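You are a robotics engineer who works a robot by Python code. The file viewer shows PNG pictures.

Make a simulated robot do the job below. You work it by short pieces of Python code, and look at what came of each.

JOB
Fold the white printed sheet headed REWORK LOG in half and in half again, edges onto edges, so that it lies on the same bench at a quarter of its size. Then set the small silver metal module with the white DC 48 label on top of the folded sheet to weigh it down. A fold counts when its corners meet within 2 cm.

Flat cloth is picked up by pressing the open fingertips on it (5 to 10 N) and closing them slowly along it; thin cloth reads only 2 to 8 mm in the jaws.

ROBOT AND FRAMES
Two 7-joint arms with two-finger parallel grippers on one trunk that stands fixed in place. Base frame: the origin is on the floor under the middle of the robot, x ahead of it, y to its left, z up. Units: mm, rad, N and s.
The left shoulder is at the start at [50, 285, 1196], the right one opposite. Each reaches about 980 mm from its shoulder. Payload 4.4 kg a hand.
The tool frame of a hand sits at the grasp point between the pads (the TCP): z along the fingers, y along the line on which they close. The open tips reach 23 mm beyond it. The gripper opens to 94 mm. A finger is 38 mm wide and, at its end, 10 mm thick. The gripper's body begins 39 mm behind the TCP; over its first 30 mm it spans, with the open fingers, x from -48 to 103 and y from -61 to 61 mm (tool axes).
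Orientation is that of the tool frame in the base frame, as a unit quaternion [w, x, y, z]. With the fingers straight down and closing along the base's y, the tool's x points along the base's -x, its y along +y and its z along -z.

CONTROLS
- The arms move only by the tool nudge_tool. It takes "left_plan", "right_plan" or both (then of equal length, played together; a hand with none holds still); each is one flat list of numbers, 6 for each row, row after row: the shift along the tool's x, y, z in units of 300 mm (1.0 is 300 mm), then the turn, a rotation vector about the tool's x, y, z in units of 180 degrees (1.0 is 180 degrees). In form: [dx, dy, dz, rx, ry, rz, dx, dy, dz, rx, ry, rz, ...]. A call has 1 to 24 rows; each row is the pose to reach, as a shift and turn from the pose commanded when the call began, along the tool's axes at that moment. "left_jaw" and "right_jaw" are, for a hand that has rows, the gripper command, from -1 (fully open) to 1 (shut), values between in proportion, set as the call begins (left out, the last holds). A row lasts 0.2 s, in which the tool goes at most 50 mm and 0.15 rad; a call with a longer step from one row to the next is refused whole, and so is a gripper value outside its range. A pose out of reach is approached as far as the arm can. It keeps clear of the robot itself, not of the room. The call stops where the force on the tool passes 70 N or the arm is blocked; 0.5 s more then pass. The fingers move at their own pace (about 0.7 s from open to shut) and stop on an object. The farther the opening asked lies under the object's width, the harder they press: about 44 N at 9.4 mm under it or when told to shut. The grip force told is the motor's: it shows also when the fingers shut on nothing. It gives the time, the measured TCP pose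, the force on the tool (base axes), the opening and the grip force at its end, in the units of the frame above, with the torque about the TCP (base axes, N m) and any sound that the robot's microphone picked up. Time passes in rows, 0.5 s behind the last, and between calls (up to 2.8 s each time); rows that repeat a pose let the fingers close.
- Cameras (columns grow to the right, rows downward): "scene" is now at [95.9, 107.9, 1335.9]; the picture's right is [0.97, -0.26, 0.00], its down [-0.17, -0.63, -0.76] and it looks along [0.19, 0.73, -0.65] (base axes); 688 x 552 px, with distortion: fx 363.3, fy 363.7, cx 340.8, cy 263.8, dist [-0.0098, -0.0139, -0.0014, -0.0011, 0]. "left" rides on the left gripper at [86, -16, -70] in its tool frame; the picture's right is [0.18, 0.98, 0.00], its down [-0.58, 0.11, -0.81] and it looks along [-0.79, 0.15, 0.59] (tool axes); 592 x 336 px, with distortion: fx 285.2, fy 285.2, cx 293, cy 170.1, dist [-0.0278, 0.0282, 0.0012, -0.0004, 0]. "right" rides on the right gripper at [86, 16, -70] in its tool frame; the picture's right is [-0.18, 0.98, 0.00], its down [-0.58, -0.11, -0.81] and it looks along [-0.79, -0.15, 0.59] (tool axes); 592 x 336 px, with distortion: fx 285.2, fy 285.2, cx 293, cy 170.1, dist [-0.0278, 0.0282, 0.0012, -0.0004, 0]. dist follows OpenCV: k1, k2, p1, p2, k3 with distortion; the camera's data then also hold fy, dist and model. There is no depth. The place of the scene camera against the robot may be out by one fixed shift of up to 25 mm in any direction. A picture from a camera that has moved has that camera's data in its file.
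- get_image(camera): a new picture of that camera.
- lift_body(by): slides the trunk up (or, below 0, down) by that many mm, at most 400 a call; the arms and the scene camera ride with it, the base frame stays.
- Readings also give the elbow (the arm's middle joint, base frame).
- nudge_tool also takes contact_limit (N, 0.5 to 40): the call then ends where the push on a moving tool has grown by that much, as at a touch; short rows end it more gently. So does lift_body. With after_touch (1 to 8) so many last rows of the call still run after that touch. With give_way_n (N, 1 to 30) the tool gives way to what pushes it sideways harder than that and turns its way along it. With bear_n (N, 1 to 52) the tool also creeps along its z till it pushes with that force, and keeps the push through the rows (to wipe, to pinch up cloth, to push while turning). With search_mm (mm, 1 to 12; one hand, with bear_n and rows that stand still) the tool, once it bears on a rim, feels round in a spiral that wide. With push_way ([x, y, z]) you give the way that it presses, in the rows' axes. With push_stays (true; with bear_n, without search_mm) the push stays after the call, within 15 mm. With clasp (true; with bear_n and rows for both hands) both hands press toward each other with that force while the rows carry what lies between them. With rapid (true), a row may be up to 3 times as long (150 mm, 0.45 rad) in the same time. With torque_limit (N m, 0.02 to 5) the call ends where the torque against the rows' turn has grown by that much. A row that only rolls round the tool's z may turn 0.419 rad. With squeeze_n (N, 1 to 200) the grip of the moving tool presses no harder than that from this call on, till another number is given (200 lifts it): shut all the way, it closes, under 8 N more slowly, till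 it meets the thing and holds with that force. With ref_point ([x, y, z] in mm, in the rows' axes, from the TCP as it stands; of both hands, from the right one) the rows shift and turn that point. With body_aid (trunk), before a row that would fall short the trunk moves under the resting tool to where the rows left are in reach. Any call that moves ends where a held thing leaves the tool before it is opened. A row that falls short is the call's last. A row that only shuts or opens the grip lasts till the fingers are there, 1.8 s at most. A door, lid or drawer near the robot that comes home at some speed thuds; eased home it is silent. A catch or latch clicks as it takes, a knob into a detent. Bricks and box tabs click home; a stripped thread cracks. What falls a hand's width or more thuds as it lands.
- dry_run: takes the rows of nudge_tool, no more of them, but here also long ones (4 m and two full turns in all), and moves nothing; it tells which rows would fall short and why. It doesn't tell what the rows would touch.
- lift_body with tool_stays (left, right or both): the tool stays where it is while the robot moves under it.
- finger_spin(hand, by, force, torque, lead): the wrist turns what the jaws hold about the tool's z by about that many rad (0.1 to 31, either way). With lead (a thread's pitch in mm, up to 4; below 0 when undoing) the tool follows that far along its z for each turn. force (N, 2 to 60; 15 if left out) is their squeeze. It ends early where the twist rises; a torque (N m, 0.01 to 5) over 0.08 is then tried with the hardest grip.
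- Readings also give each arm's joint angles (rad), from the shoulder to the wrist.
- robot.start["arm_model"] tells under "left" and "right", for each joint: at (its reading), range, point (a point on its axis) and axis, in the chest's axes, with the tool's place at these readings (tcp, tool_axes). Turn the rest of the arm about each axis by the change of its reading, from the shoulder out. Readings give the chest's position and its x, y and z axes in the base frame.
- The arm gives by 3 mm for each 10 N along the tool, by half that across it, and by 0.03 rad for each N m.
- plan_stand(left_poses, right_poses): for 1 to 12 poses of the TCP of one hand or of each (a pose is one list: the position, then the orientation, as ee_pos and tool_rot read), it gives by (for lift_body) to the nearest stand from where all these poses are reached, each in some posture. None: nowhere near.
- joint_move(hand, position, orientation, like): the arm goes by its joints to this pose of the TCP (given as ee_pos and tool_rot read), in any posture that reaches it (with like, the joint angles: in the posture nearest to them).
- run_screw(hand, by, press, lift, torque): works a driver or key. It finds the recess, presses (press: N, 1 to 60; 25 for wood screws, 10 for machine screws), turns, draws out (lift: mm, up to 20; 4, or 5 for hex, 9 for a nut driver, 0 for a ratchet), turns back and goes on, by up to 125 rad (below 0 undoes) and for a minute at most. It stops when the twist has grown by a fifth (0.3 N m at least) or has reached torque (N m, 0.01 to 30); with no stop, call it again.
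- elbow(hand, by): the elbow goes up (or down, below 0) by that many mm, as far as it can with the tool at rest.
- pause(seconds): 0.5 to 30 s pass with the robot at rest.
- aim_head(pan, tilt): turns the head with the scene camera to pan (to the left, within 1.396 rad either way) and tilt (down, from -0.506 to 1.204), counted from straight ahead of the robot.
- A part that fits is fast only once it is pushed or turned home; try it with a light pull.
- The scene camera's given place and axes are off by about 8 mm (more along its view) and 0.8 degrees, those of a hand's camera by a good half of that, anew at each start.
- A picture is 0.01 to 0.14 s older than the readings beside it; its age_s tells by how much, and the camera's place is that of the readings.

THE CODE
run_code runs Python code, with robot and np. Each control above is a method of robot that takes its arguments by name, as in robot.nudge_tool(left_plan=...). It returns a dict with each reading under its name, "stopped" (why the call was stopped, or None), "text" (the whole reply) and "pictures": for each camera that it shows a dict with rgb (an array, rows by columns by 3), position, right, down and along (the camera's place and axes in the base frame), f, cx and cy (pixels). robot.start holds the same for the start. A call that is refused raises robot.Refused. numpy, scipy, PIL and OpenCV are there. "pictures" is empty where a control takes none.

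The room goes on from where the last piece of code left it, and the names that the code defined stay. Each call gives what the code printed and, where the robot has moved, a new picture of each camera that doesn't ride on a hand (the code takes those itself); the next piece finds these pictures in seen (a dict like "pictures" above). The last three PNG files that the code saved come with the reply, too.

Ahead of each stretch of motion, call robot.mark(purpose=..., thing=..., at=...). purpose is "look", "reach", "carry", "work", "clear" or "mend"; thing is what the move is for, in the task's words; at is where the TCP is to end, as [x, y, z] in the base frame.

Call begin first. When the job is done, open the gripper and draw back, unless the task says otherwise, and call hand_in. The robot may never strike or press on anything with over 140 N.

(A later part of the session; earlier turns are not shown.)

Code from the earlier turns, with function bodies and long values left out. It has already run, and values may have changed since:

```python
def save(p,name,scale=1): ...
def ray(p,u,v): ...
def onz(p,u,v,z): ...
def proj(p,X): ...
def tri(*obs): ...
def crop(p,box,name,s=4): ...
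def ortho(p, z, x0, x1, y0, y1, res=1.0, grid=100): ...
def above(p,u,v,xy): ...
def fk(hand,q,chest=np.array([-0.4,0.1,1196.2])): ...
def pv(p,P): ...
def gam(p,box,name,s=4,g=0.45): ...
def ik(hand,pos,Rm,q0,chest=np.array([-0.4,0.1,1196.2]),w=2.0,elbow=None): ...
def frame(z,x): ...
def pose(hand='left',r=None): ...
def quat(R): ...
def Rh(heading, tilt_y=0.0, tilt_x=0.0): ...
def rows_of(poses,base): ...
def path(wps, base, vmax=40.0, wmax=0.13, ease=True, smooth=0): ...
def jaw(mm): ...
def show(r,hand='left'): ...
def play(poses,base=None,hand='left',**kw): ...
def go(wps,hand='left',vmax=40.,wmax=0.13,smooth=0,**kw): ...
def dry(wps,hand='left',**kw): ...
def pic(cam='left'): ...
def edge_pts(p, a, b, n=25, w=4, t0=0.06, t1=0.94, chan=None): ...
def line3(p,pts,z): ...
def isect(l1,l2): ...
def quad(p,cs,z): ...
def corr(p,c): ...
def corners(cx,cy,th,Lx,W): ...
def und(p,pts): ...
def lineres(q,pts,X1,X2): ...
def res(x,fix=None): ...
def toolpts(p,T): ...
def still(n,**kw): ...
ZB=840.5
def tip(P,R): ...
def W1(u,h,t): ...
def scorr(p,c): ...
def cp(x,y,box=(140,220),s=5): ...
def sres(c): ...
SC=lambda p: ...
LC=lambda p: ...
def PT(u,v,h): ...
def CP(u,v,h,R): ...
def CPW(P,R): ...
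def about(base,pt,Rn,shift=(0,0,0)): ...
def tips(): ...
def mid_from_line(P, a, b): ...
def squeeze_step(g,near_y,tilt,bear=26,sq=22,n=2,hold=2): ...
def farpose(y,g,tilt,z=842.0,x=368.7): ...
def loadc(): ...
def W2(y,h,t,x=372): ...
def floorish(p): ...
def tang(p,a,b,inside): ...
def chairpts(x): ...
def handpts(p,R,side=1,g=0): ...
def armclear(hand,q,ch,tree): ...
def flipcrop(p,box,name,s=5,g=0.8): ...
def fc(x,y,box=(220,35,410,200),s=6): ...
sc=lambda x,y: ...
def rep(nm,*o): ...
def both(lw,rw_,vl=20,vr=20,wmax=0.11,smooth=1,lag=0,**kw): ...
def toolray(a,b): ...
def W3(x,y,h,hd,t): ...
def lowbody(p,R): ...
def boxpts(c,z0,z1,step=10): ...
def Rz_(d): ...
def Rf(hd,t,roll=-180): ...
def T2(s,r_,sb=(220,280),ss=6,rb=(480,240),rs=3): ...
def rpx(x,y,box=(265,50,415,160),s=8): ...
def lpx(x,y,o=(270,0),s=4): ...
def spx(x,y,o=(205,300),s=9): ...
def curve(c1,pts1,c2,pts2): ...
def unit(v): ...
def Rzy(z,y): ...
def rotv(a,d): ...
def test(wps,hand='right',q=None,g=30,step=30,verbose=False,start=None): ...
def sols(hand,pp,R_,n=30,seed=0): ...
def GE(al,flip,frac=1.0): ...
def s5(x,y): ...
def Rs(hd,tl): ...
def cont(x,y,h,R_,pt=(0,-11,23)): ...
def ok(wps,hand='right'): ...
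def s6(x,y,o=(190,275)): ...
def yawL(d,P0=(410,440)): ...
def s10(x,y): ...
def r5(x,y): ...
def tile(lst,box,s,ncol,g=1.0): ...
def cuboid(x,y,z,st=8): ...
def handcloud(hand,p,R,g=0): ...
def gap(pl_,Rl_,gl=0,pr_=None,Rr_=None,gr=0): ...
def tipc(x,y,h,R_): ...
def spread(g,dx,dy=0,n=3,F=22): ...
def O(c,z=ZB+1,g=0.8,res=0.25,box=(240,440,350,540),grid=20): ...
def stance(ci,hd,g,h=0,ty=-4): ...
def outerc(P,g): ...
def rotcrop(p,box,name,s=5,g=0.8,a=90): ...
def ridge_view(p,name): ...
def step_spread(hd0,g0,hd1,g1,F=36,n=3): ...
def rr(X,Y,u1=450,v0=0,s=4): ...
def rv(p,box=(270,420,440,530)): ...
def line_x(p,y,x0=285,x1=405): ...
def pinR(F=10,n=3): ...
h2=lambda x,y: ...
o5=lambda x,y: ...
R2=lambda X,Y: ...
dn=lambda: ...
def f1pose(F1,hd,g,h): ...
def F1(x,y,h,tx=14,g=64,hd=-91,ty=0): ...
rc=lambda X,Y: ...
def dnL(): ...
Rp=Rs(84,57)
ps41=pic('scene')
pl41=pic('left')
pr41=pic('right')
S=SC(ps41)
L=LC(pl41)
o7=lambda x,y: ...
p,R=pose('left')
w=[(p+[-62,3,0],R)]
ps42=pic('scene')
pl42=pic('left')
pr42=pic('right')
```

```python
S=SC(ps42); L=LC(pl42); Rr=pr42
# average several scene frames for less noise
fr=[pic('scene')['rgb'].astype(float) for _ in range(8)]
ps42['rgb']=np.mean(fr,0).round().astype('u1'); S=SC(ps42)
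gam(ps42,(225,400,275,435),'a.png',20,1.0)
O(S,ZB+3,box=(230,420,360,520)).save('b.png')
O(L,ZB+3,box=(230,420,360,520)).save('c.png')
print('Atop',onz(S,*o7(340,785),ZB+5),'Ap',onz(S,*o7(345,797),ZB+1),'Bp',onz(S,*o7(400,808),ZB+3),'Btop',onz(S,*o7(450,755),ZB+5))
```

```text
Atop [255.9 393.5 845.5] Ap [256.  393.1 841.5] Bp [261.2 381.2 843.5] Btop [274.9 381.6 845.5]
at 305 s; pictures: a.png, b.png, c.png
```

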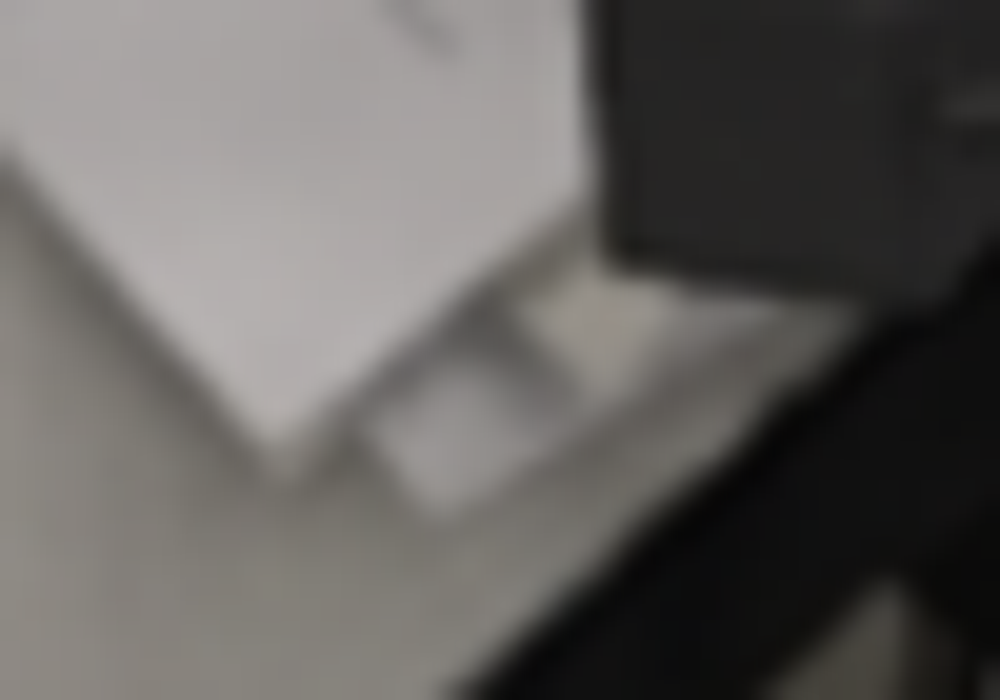

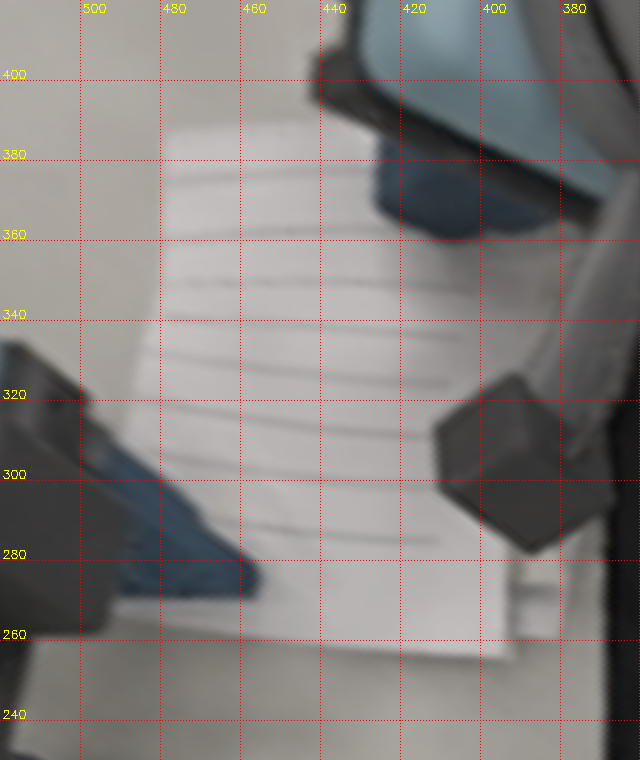

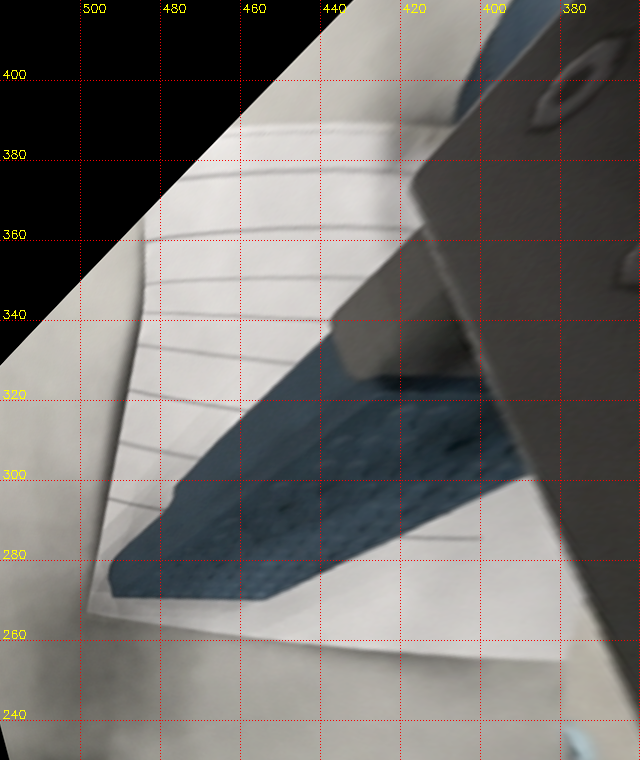

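```python
p,R=pose('left')
w=[(p+[2,0,14],R),(p+[25,-2,36],R)]
print([round(gap(*a,64),1) for a in w], round(gap(*F1(384,456,0,4),64),1), round(gap(*F1(384,456,30,10),64),1))
if ok(w,'left'):
    robot.mark(purpose='reach',thing='REWORK LOG sheet, hold at the hinge',at=[float(v) for v in F1(384,456,0,4)[0]])
    go(w,'left',vmax=14,smooth=1)
ps43=pic('scene'); pl43=pic('left'); pr43=pic('right')
gam(ps43,(190,310,330,430),'a.png',7,1.0)
gam(pl43,(0,0,592,336),'b.png',2,1.0)
rotcrop(pr43,(200,0,440,130),'c.png',4,0.8)
```

```text
[np.float64(50.0), np.float64(55.7)] 18.8 21.3
every row is in reach
t 307.1 stopped None pos [267.5, 473.1, 909.3] F [-0.4, 0.5, 0.5] T [-0.01, 0.02, 0.05] open 63.8 grip 0.1 elbow [28.7, 699.1, 1238.1] q [0.532, 1.763, -1.002, 2.391, 1.504, -1.328, -0.913] chest z 1177.5
  > left joints allow a turn about the tool's z of: [2.094, -3.84]
at 307 s; pictures: scene, a.png, b.png, c.png
```

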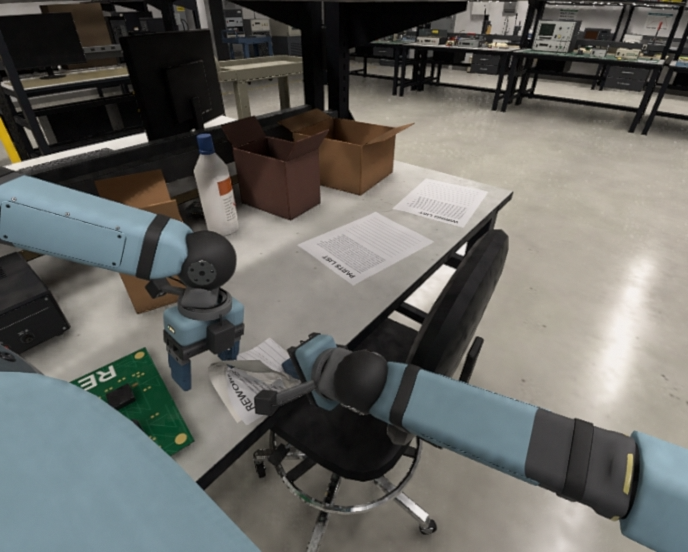

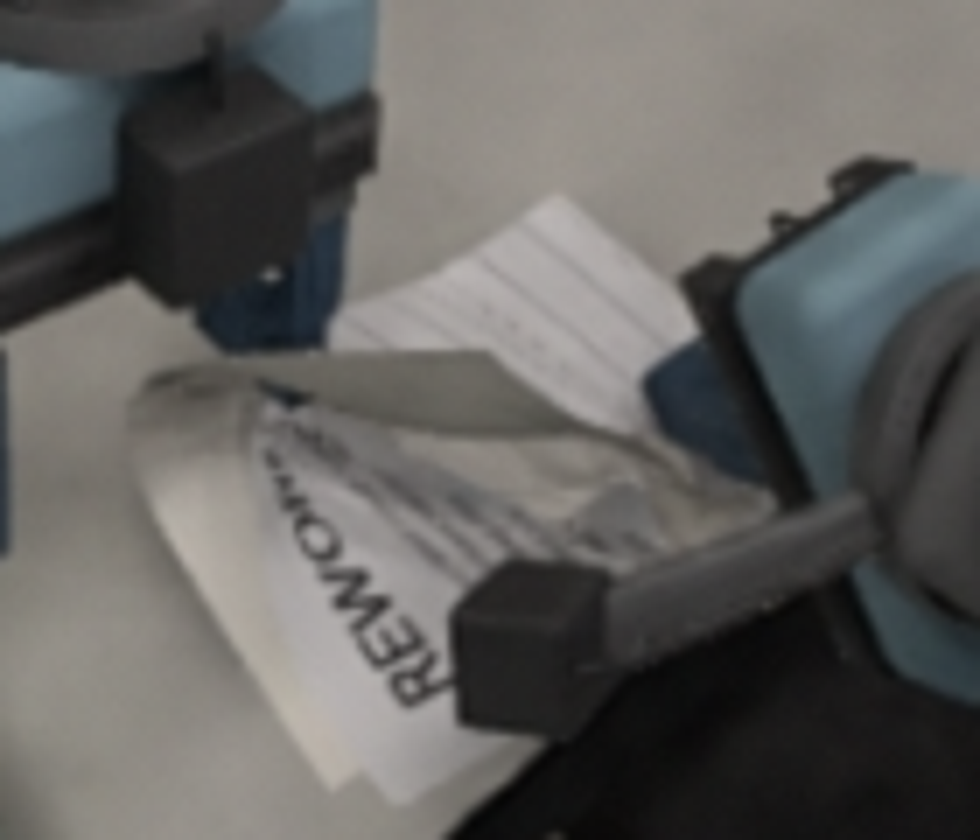

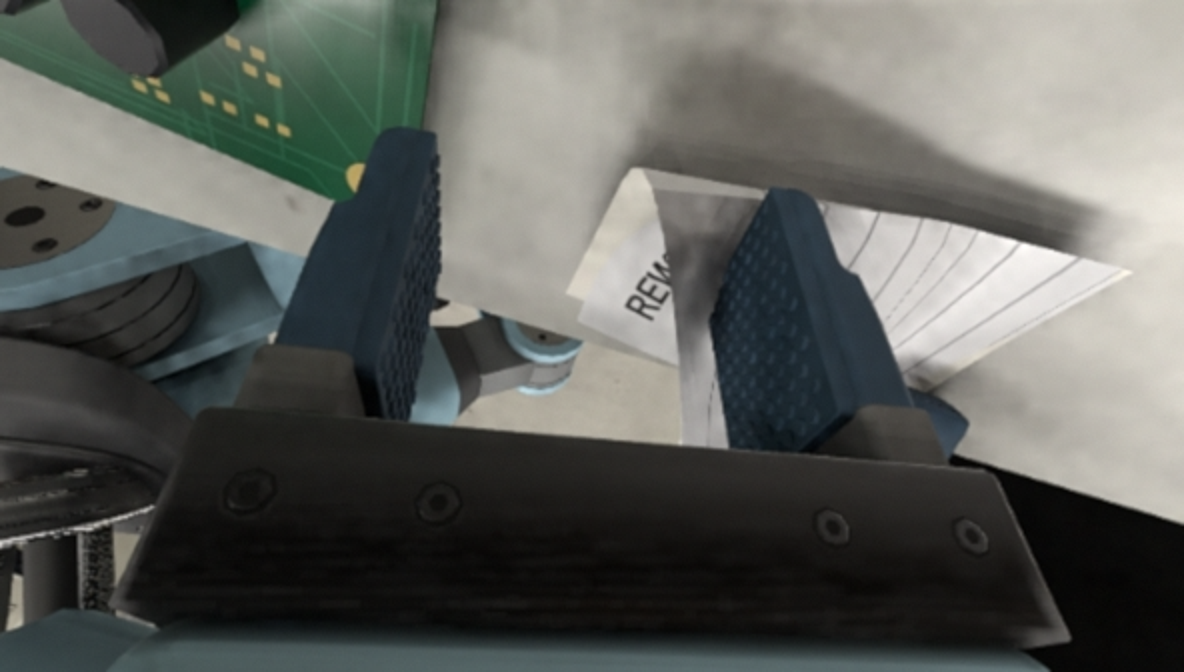

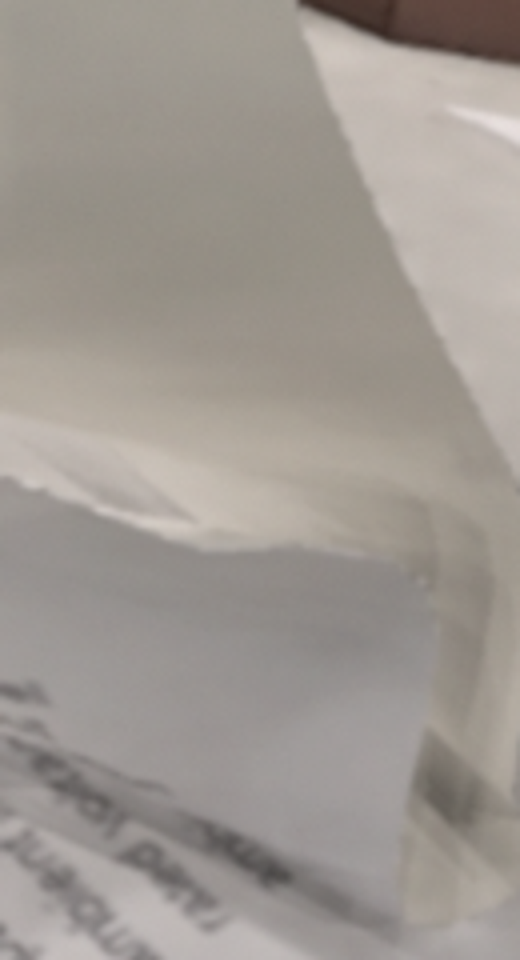

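```python
p,R=pose('left')
w=[(np.array([310,484,915.]),R),(np.array([360,482,911.]),Rh(-91,0,10)),F1(384,467,5,4,g=20)]
print([round(gap(*a,20),1) for a in w],w[-1][0])
if ok(w,'left'):
    robot.mark(purpose='reach',thing='REWORK LOG sheet, hold at the hinge',at=[float(v) for v in w[-1][0]])
    go(w,'left',vmax=22,smooth=1,left_jaw=jaw(20))
ps44=pic('scene'); pl44=pic('left'); pr44=pic('right')
gam(ps44,(190,310,330,430),'a.png',7,1.0)
gam(pl44,(0,0,592,336),'b.png',2,1.0)
rotcrop(pr44,(200,0,440,130),'c.png',4,0.8)
```

```text
[np.float64(49.9), np.float64(49.8), np.float64(29.6)] [366.7 467.3 869.8]
every row is in reach
t 309.2 stopped None pos [366.0, 466.5, 869.3] F [0.4, -0.3, 0.4] T [0.05, 0.01, 0.01] open 19.4 grip 0.1 elbow [78.3, 703.7, 1153.5] q [0.527, 1.518, -0.93, 2.21, 1.333, -1.332, -0.887] chest z 1177.5
  > left joints allow a turn about the tool's z of: [2.094, -3.84]
at 310 s; pictures: scene, a.png, b.png, c.png
```

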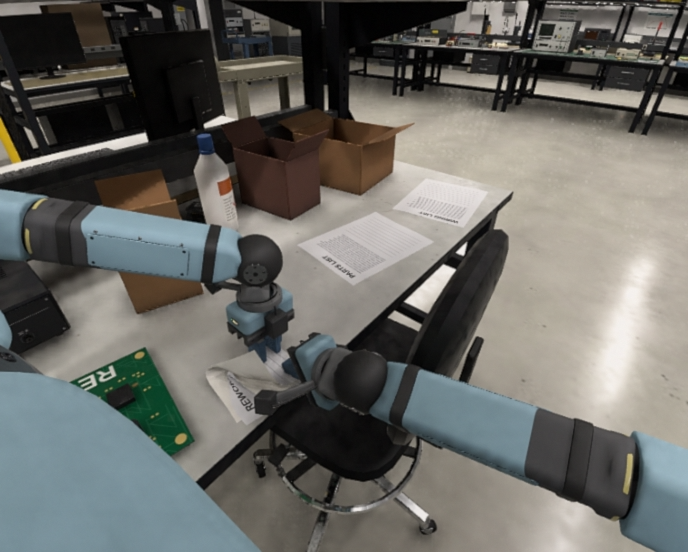

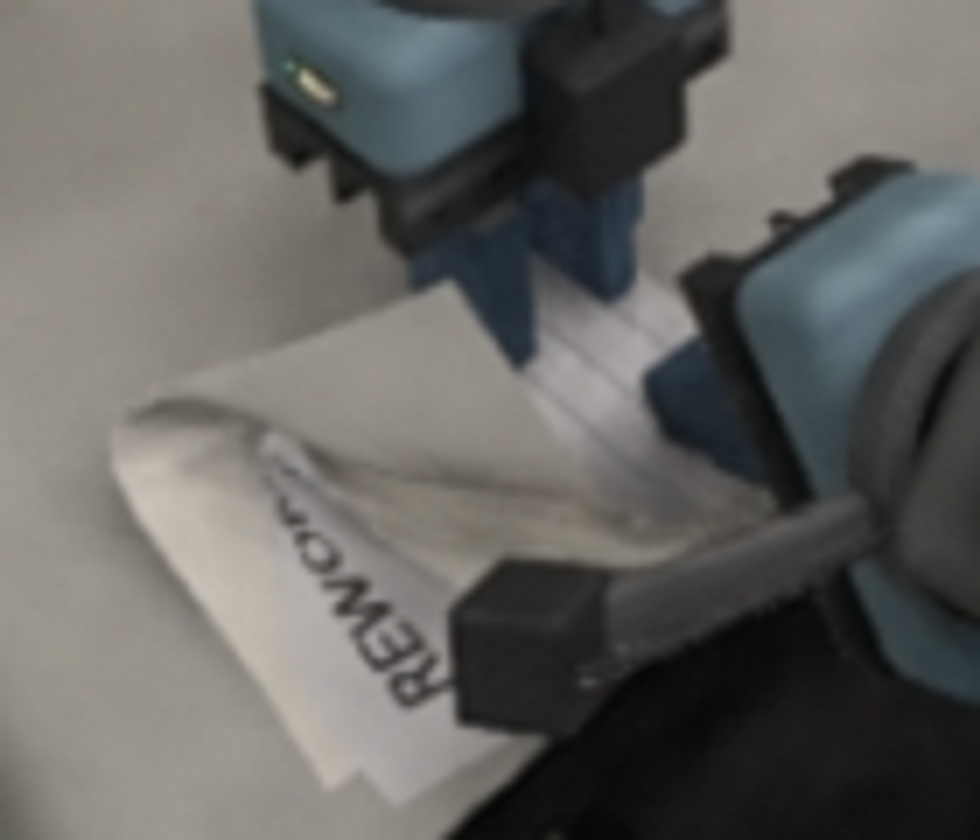

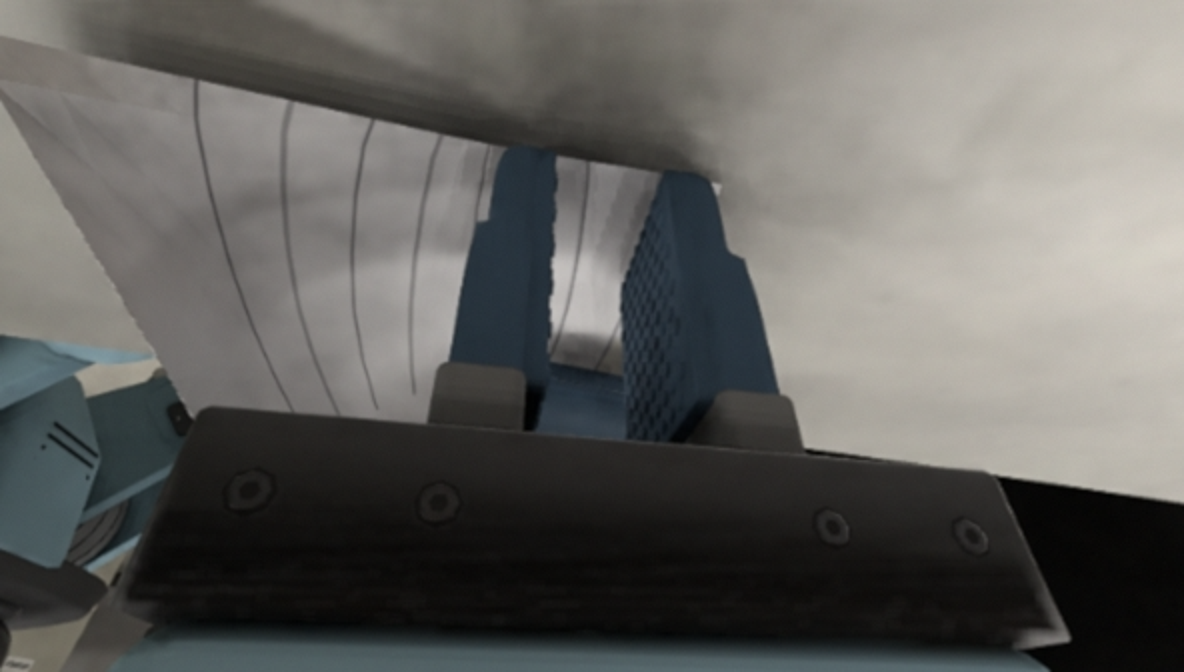

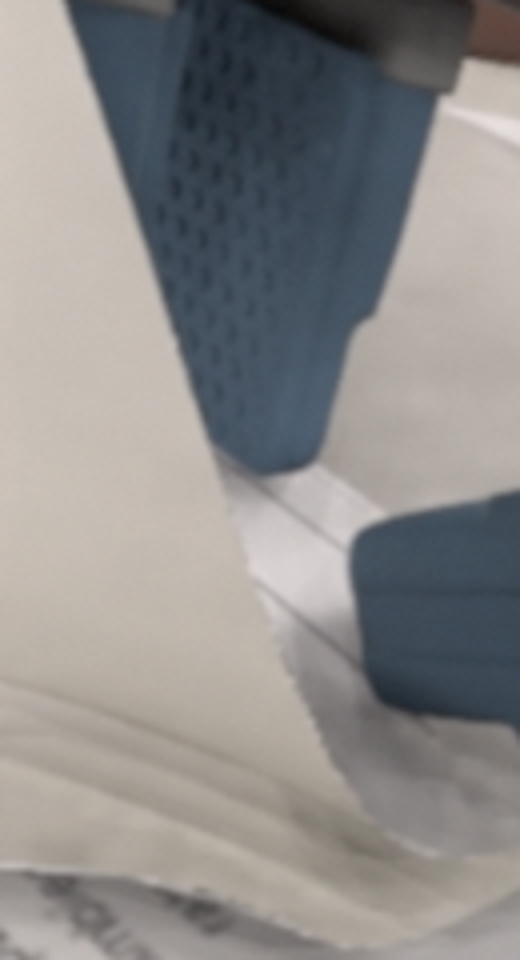

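```python
p,R=pose('left')
tgt=F1(386,465,2.5,4,g=94)
ps_=[(p+(tgt[0]-p)*f,tgt[1]) for f in (0.4,0.78,1.0,1.0)]
print(tgt[0],gap(*tgt,94))
if ok([tgt],'left'):
    robot.mark(purpose='work',thing='REWORK LOG sheet, lay the flap down',at=[float(v) for v in tgt[0]])
    play(ps_,(p,R),'left',left_jaw=-1.0)
ps45=pic('scene'); pl45=pic('left'); pr45=pic('right')
gam(ps45,(190,310,330,430),'a.png',7,1.0)
gam(pl45,(0,0,592,336),'b.png',2,1.0)
rotcrop(pr45,(200,0,440,130),'c.png',4,0.8)
```

```text
[331.7 465.9 869.9] 27.519661022659157
every row is in reach
t 310.5 stopped None pos [331.9, 464.8, 868.4] F [0.3, 0.4, 1.4] T [0.01, -0.02, 0.03] open 93.5 grip 0.1 elbow [62.1, 705.6, 1181.4] q [0.485, 1.607, -0.962, 2.29, 1.318, -1.244, -0.848] chest z 1177.5
  > left joints allow a turn about the tool's z of: [2.094, -3.84]
at 310 s; pictures: scene, a.png, b.png, c.png
```

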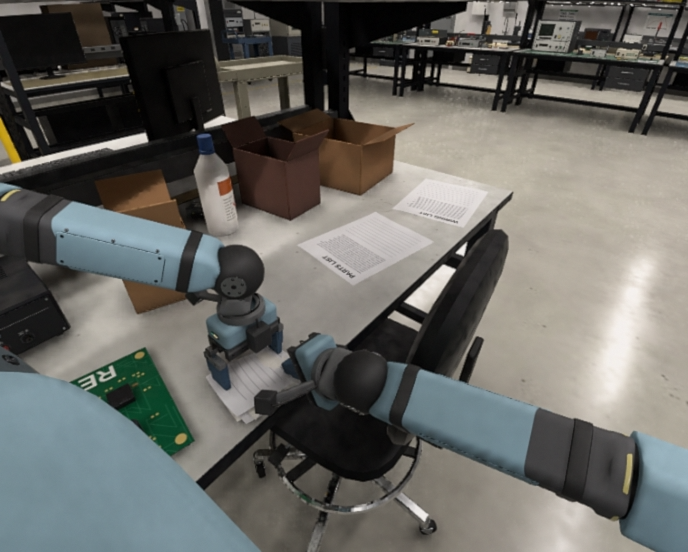

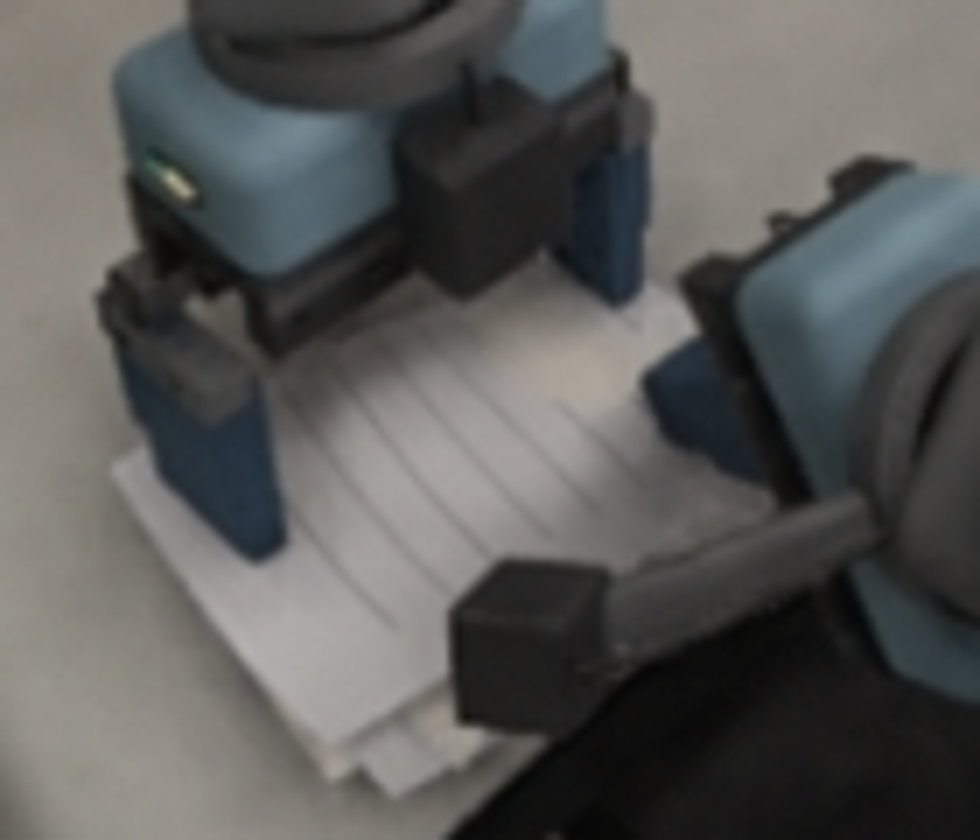

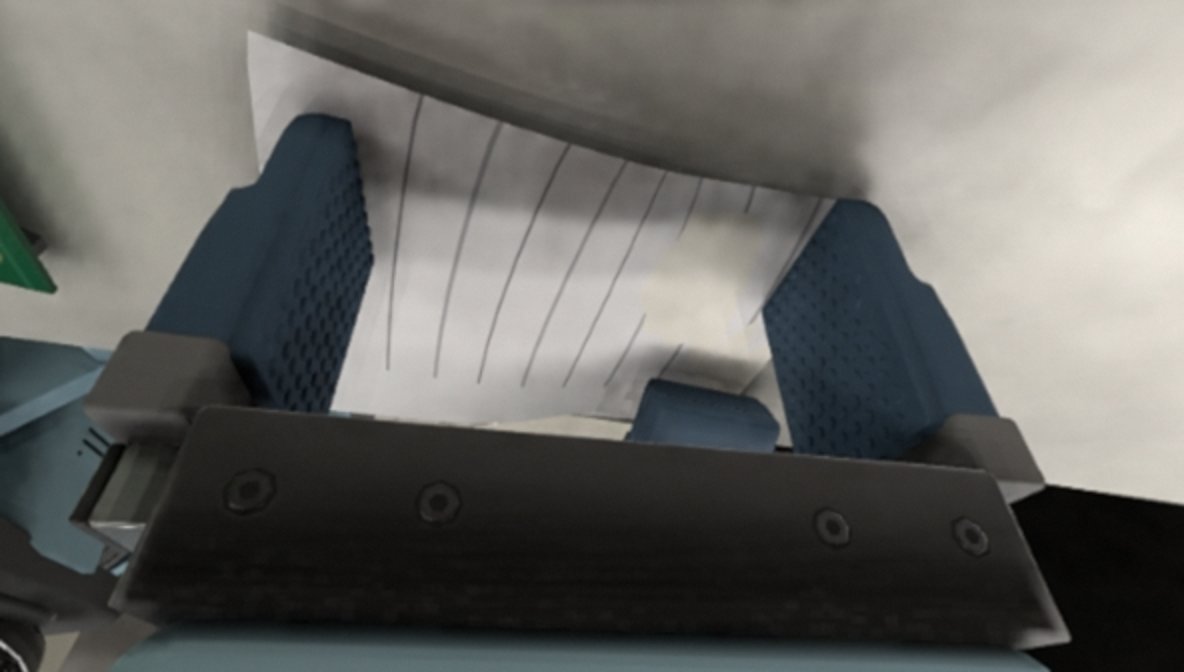

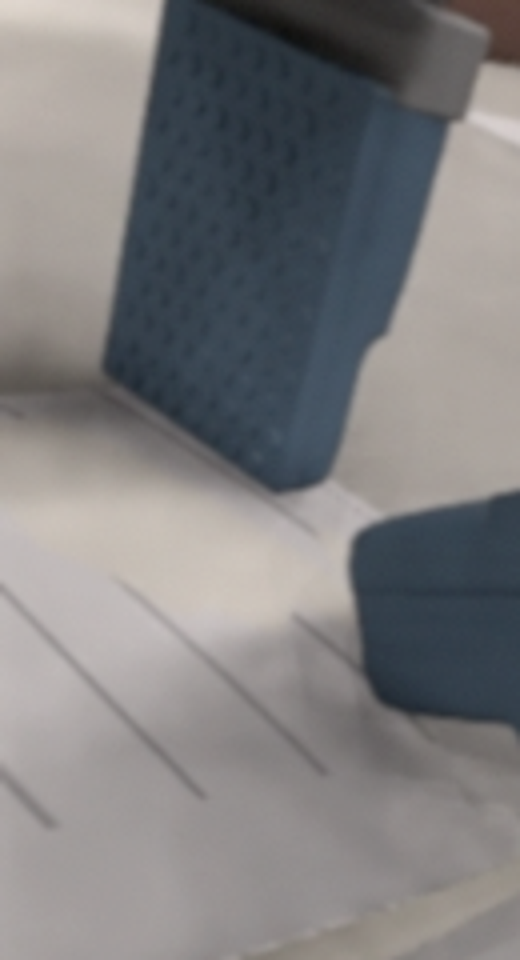

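```python
robot.mark(purpose='work',thing='REWORK LOG sheet, hold at the hinge',at=[331.9,464.8,866.0])
r=still(4,bear_n=16,push_way=dnL(),push_stays=True)
w=[cont(380,403,18,Rp),cont(368,392,34,Rp)]
pL,RL=pose('left')
print([round(gap(pL,RL,94,*a),1) for a in w])
if ok(w):
    robot.mark(purpose='reach',thing='REWORK LOG sheet, front edge',at=[float(v) for v in w[-1][0]])
    go(w,'right',vmax=14,smooth=1)
ps46=pic('scene'); pl46=pic('left'); pr46=pic('right')
gam(ps46,(190,310,330,430),'a.png',7,1.0)
gam(pl46,(0,0,592,336),'b.png',2,1.0)
rotcrop(pr46,(160,0,400,130),'c.png',4,0.8)
```

```text
t 311.7 stopped None pos [332.5, 465.9, 867.4] F [-2.7, 1.1, 14.3] T [-0.24, -0.61, 0.0] open 93.3 grip 0.1 elbow [58.2, 704.3, 1183.0] q [0.478, 1.613, -0.967, 2.29, 1.302, -1.215, -0.846] chest z 1177.0
  > left joints allow a turn about the tool's z of: [2.094, -3.84]
[np.float64(21.8), np.float64(18.2)]
every row is in reach
t 313.7 stopped None pos [367.9, 380.1, 887.6] F [0.3, 0.0, 0.6] T [0.02, -0.01, 0.01] open 0.0 grip 33.9 elbow [417.4, -147.6, 1027.7] q [1.192, -0.291, -1.749, 1.435, -2.435, 0.576, -0.96] chest z 1176.6
  > right joints allow a turn about the tool's z of: [1.222, -2.618]
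at 314 s; pictures: scene, a.png, b.png, c.png
```

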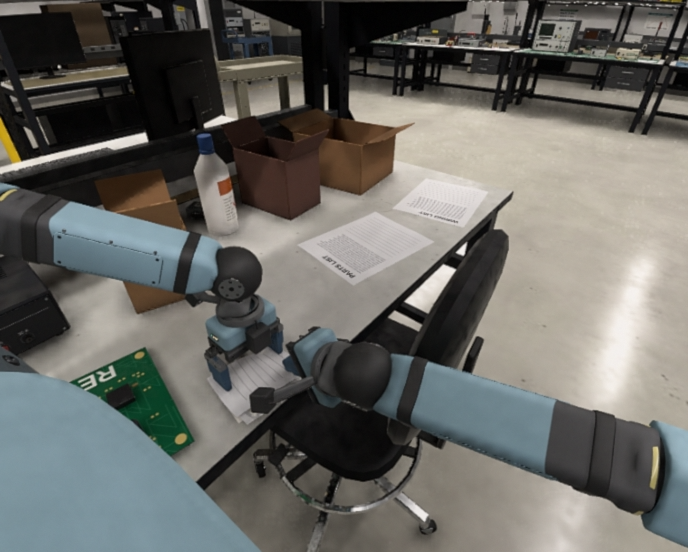

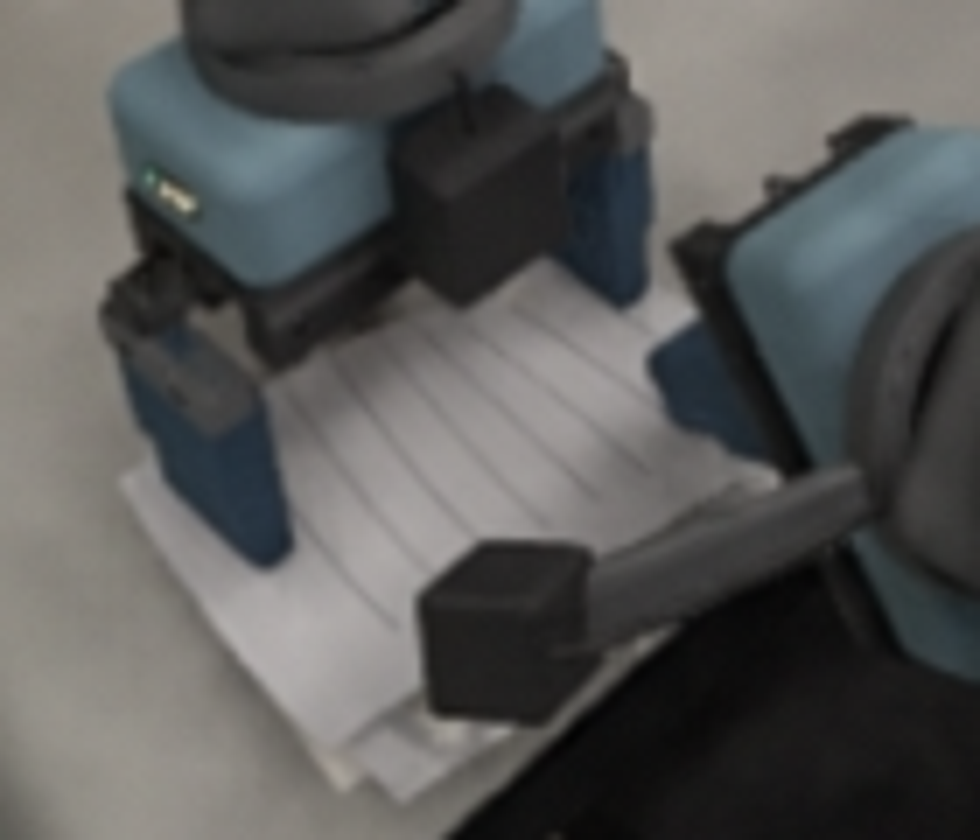

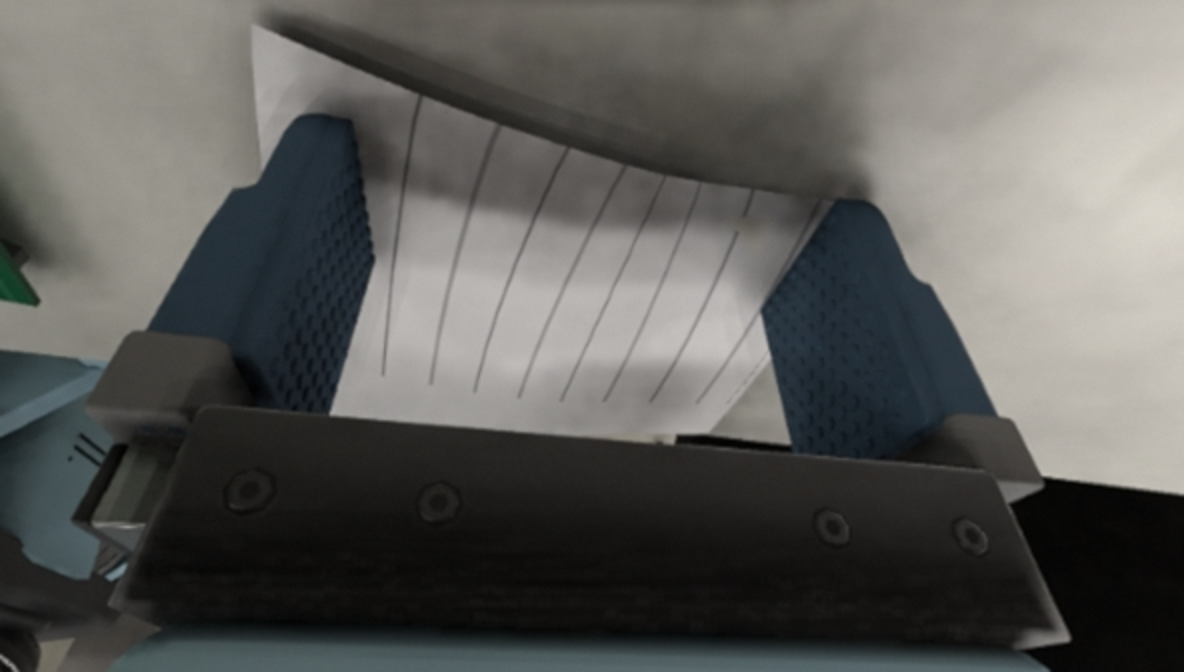

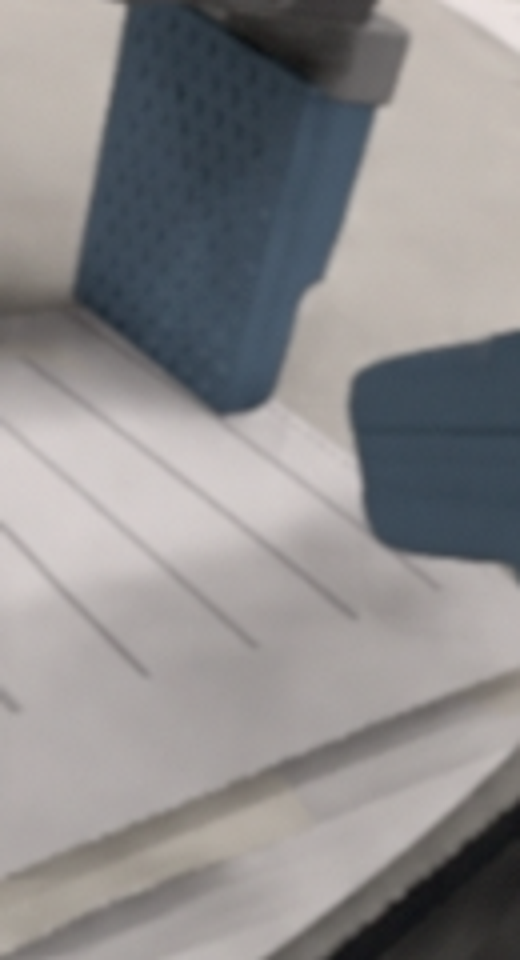

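```python
def avgpic(cam,n=6):
    ps_=[pic(cam) for _ in range(n)]; p=ps_[0]; p['rgb']=np.mean([q['rgb'].astype(float) for q in ps_],0).round().astype('u1'); return p
pr46=avgpic('right'); ps46=avgpic('scene'); pl46=avgpic('left')
rotcrop(pr46,(120,0,320,210),'a.png',5,1.0)
O(pr46,ZB+3,box=(310,420,350,460),res=0.125).save('b.png')
O(LC(pl46),ZB+3,box=(230,420,360,520)).save('c.png')
```

```text
at 314 s; pictures: a.png, b.png, c.png
```

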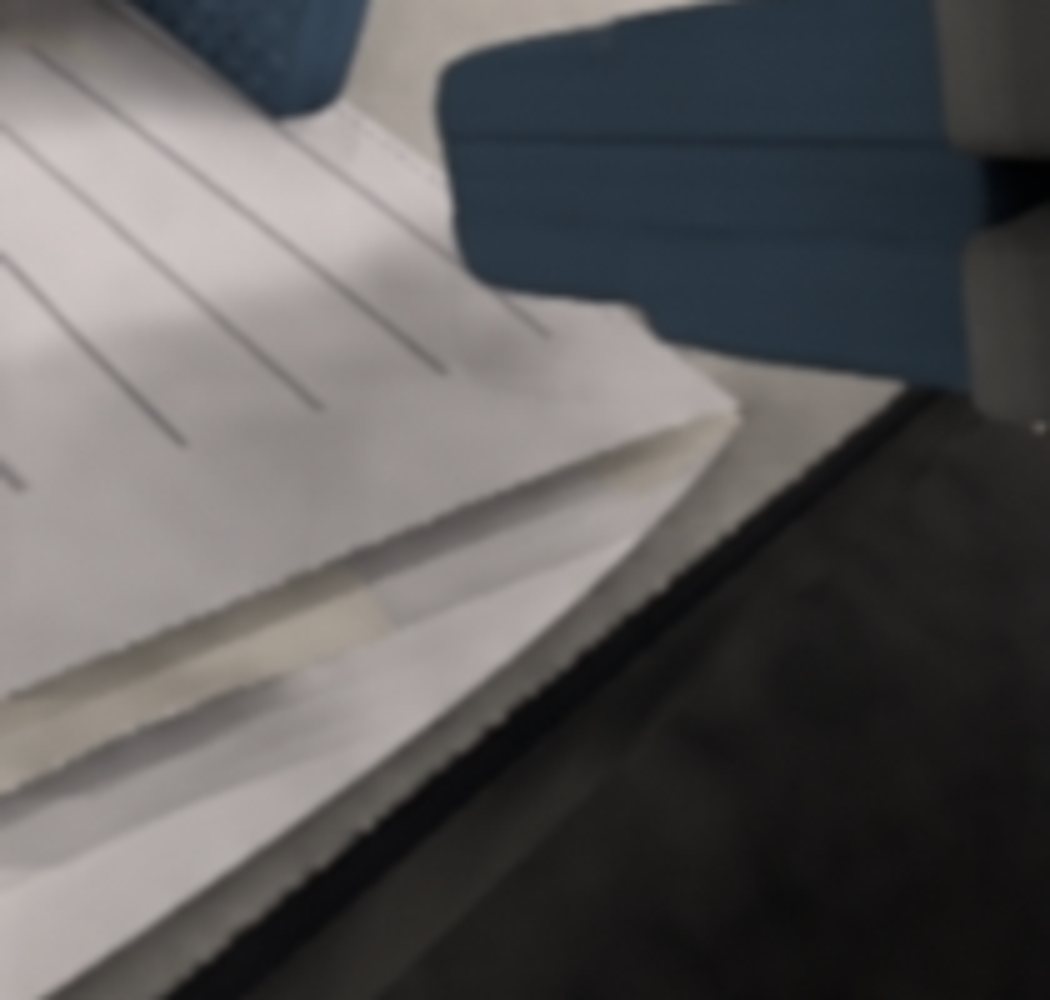

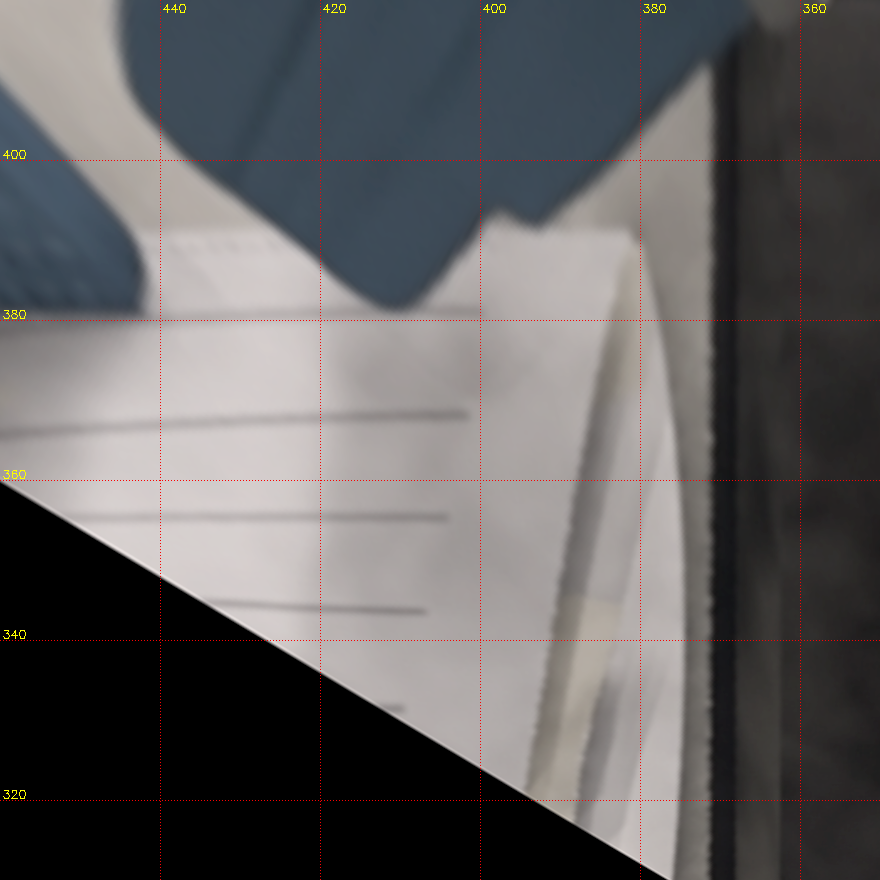

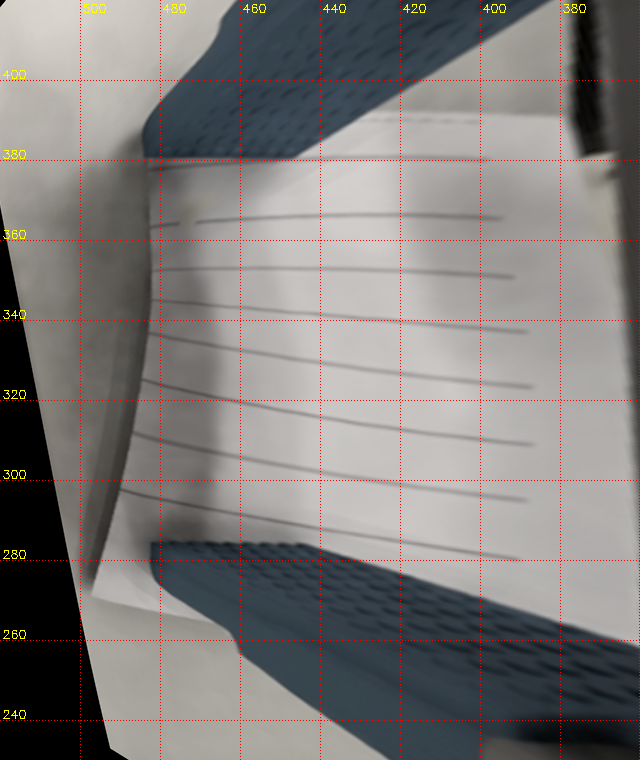

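```python
p,R=pose('left'); print('tilt',np.degrees(np.arcsin(-R[2,1])),np.degrees(np.arcsin(R[2,0])))
f1=p+R@np.array([0,56,23]); R2_=Rh(-91,0,0.3); p2=f1-R2_@np.array([0,56,23])
print(f1,p2)
robot.mark(purpose='work',thing='REWORK LOG sheet, hold the fold',at=[float(v) for v in p2])
r=play(path([(p2,R2_)],(p,R),vmax=3,wmax=0.02)+[(p2,R2_)]*2,(p,R),'left',bear_n=28,push_way=dnL(),push_stays=True)
w=[cont(364,397,14,Rp),cont(363,398,1,Rp)]
pL,RL=pose('left')
print([round(gap(pL,RL,94,*a),1) for a in w+[cont(300,400,0,Rp)]])
if ok(w+[cont(300,400,0,Rp)]):
    robot.mark(purpose='work',thing='REWORK LOG sheet, smooth the front edge',at=[float(v) for v in cont(300,400,0,Rp)[0]])
    go(w,'right',vmax=12,smooth=1)
    b=pose('right'); e=(np.array([*cont(304,400,0,Rp)[0][:2],b[0][2]]),b[1])
    r=play([b]*3+path([e],b,vmax=7),b,'right',bear_n=9,push_way=dn(),push_stays=True); print(r['left_force'])
ps47=avgpic('scene'); pl47=avgpic('left'); pr47=avgpic('right')
gam(ps47,(190,310,330,430),'a.png',7,1.0)
O(LC(pl47),ZB+3,box=(230,420,360,520)).save('b.png')
rotcrop(pr47,(120,0,400,210),'c.png',4,1.0)
```

```text
tilt 2.590416009580519 -0.34230987625929443
[388.2 465.7 841.9] [332.3 466.7 865.2]
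t 315.1 stopped None pos [332.3, 466.3, 864.2] F [-2.1, 1.8, 28.5] T [-0.55, -0.69, 0.04] open 93.4 grip 0.1 elbow [55.4, 704.9, 1189.8] q [0.468, 1.63, -0.976, 2.304, 1.267, -1.162, -0.831] chest z 1176.8
  > left joints allow a turn about the tool's z of: [2.094, -3.84]
[np.float64(27.6), np.float64(34.4), np.float64(34.6)]
every row is in reach
t 316.4 stopped None pos [362.6, 384.2, 862.2] F [0.9, 1.6, 2.3] T [0.04, 0.05, 0.01] open 0.0 grip 33.8 elbow [406.4, -141.0, 1007.5] q [1.138, -0.3, -1.768, 1.396, -2.463, 0.525, -0.967] chest z 1176.8
  > right joints allow a turn about the tool's z of: [1.047, -2.793]
t 319.4 stopped None pos [304.9, 385.3, 863.5] F [5.6, 0.1, 8.1] T [0.15, -0.13, -0.06] open 0.0 grip 33.7 elbow [389.4, -138.0, 976.9] q [1.042, -0.316, -1.752, 1.484, -2.63, 0.646, -0.885] chest z 1176.8
  > right joints allow a turn about the tool's z of: [0.698, -2.618]
[-9.9, -0.5, 25.7]
at 319 s; pictures: scene, a.png, b.png, c.png
```

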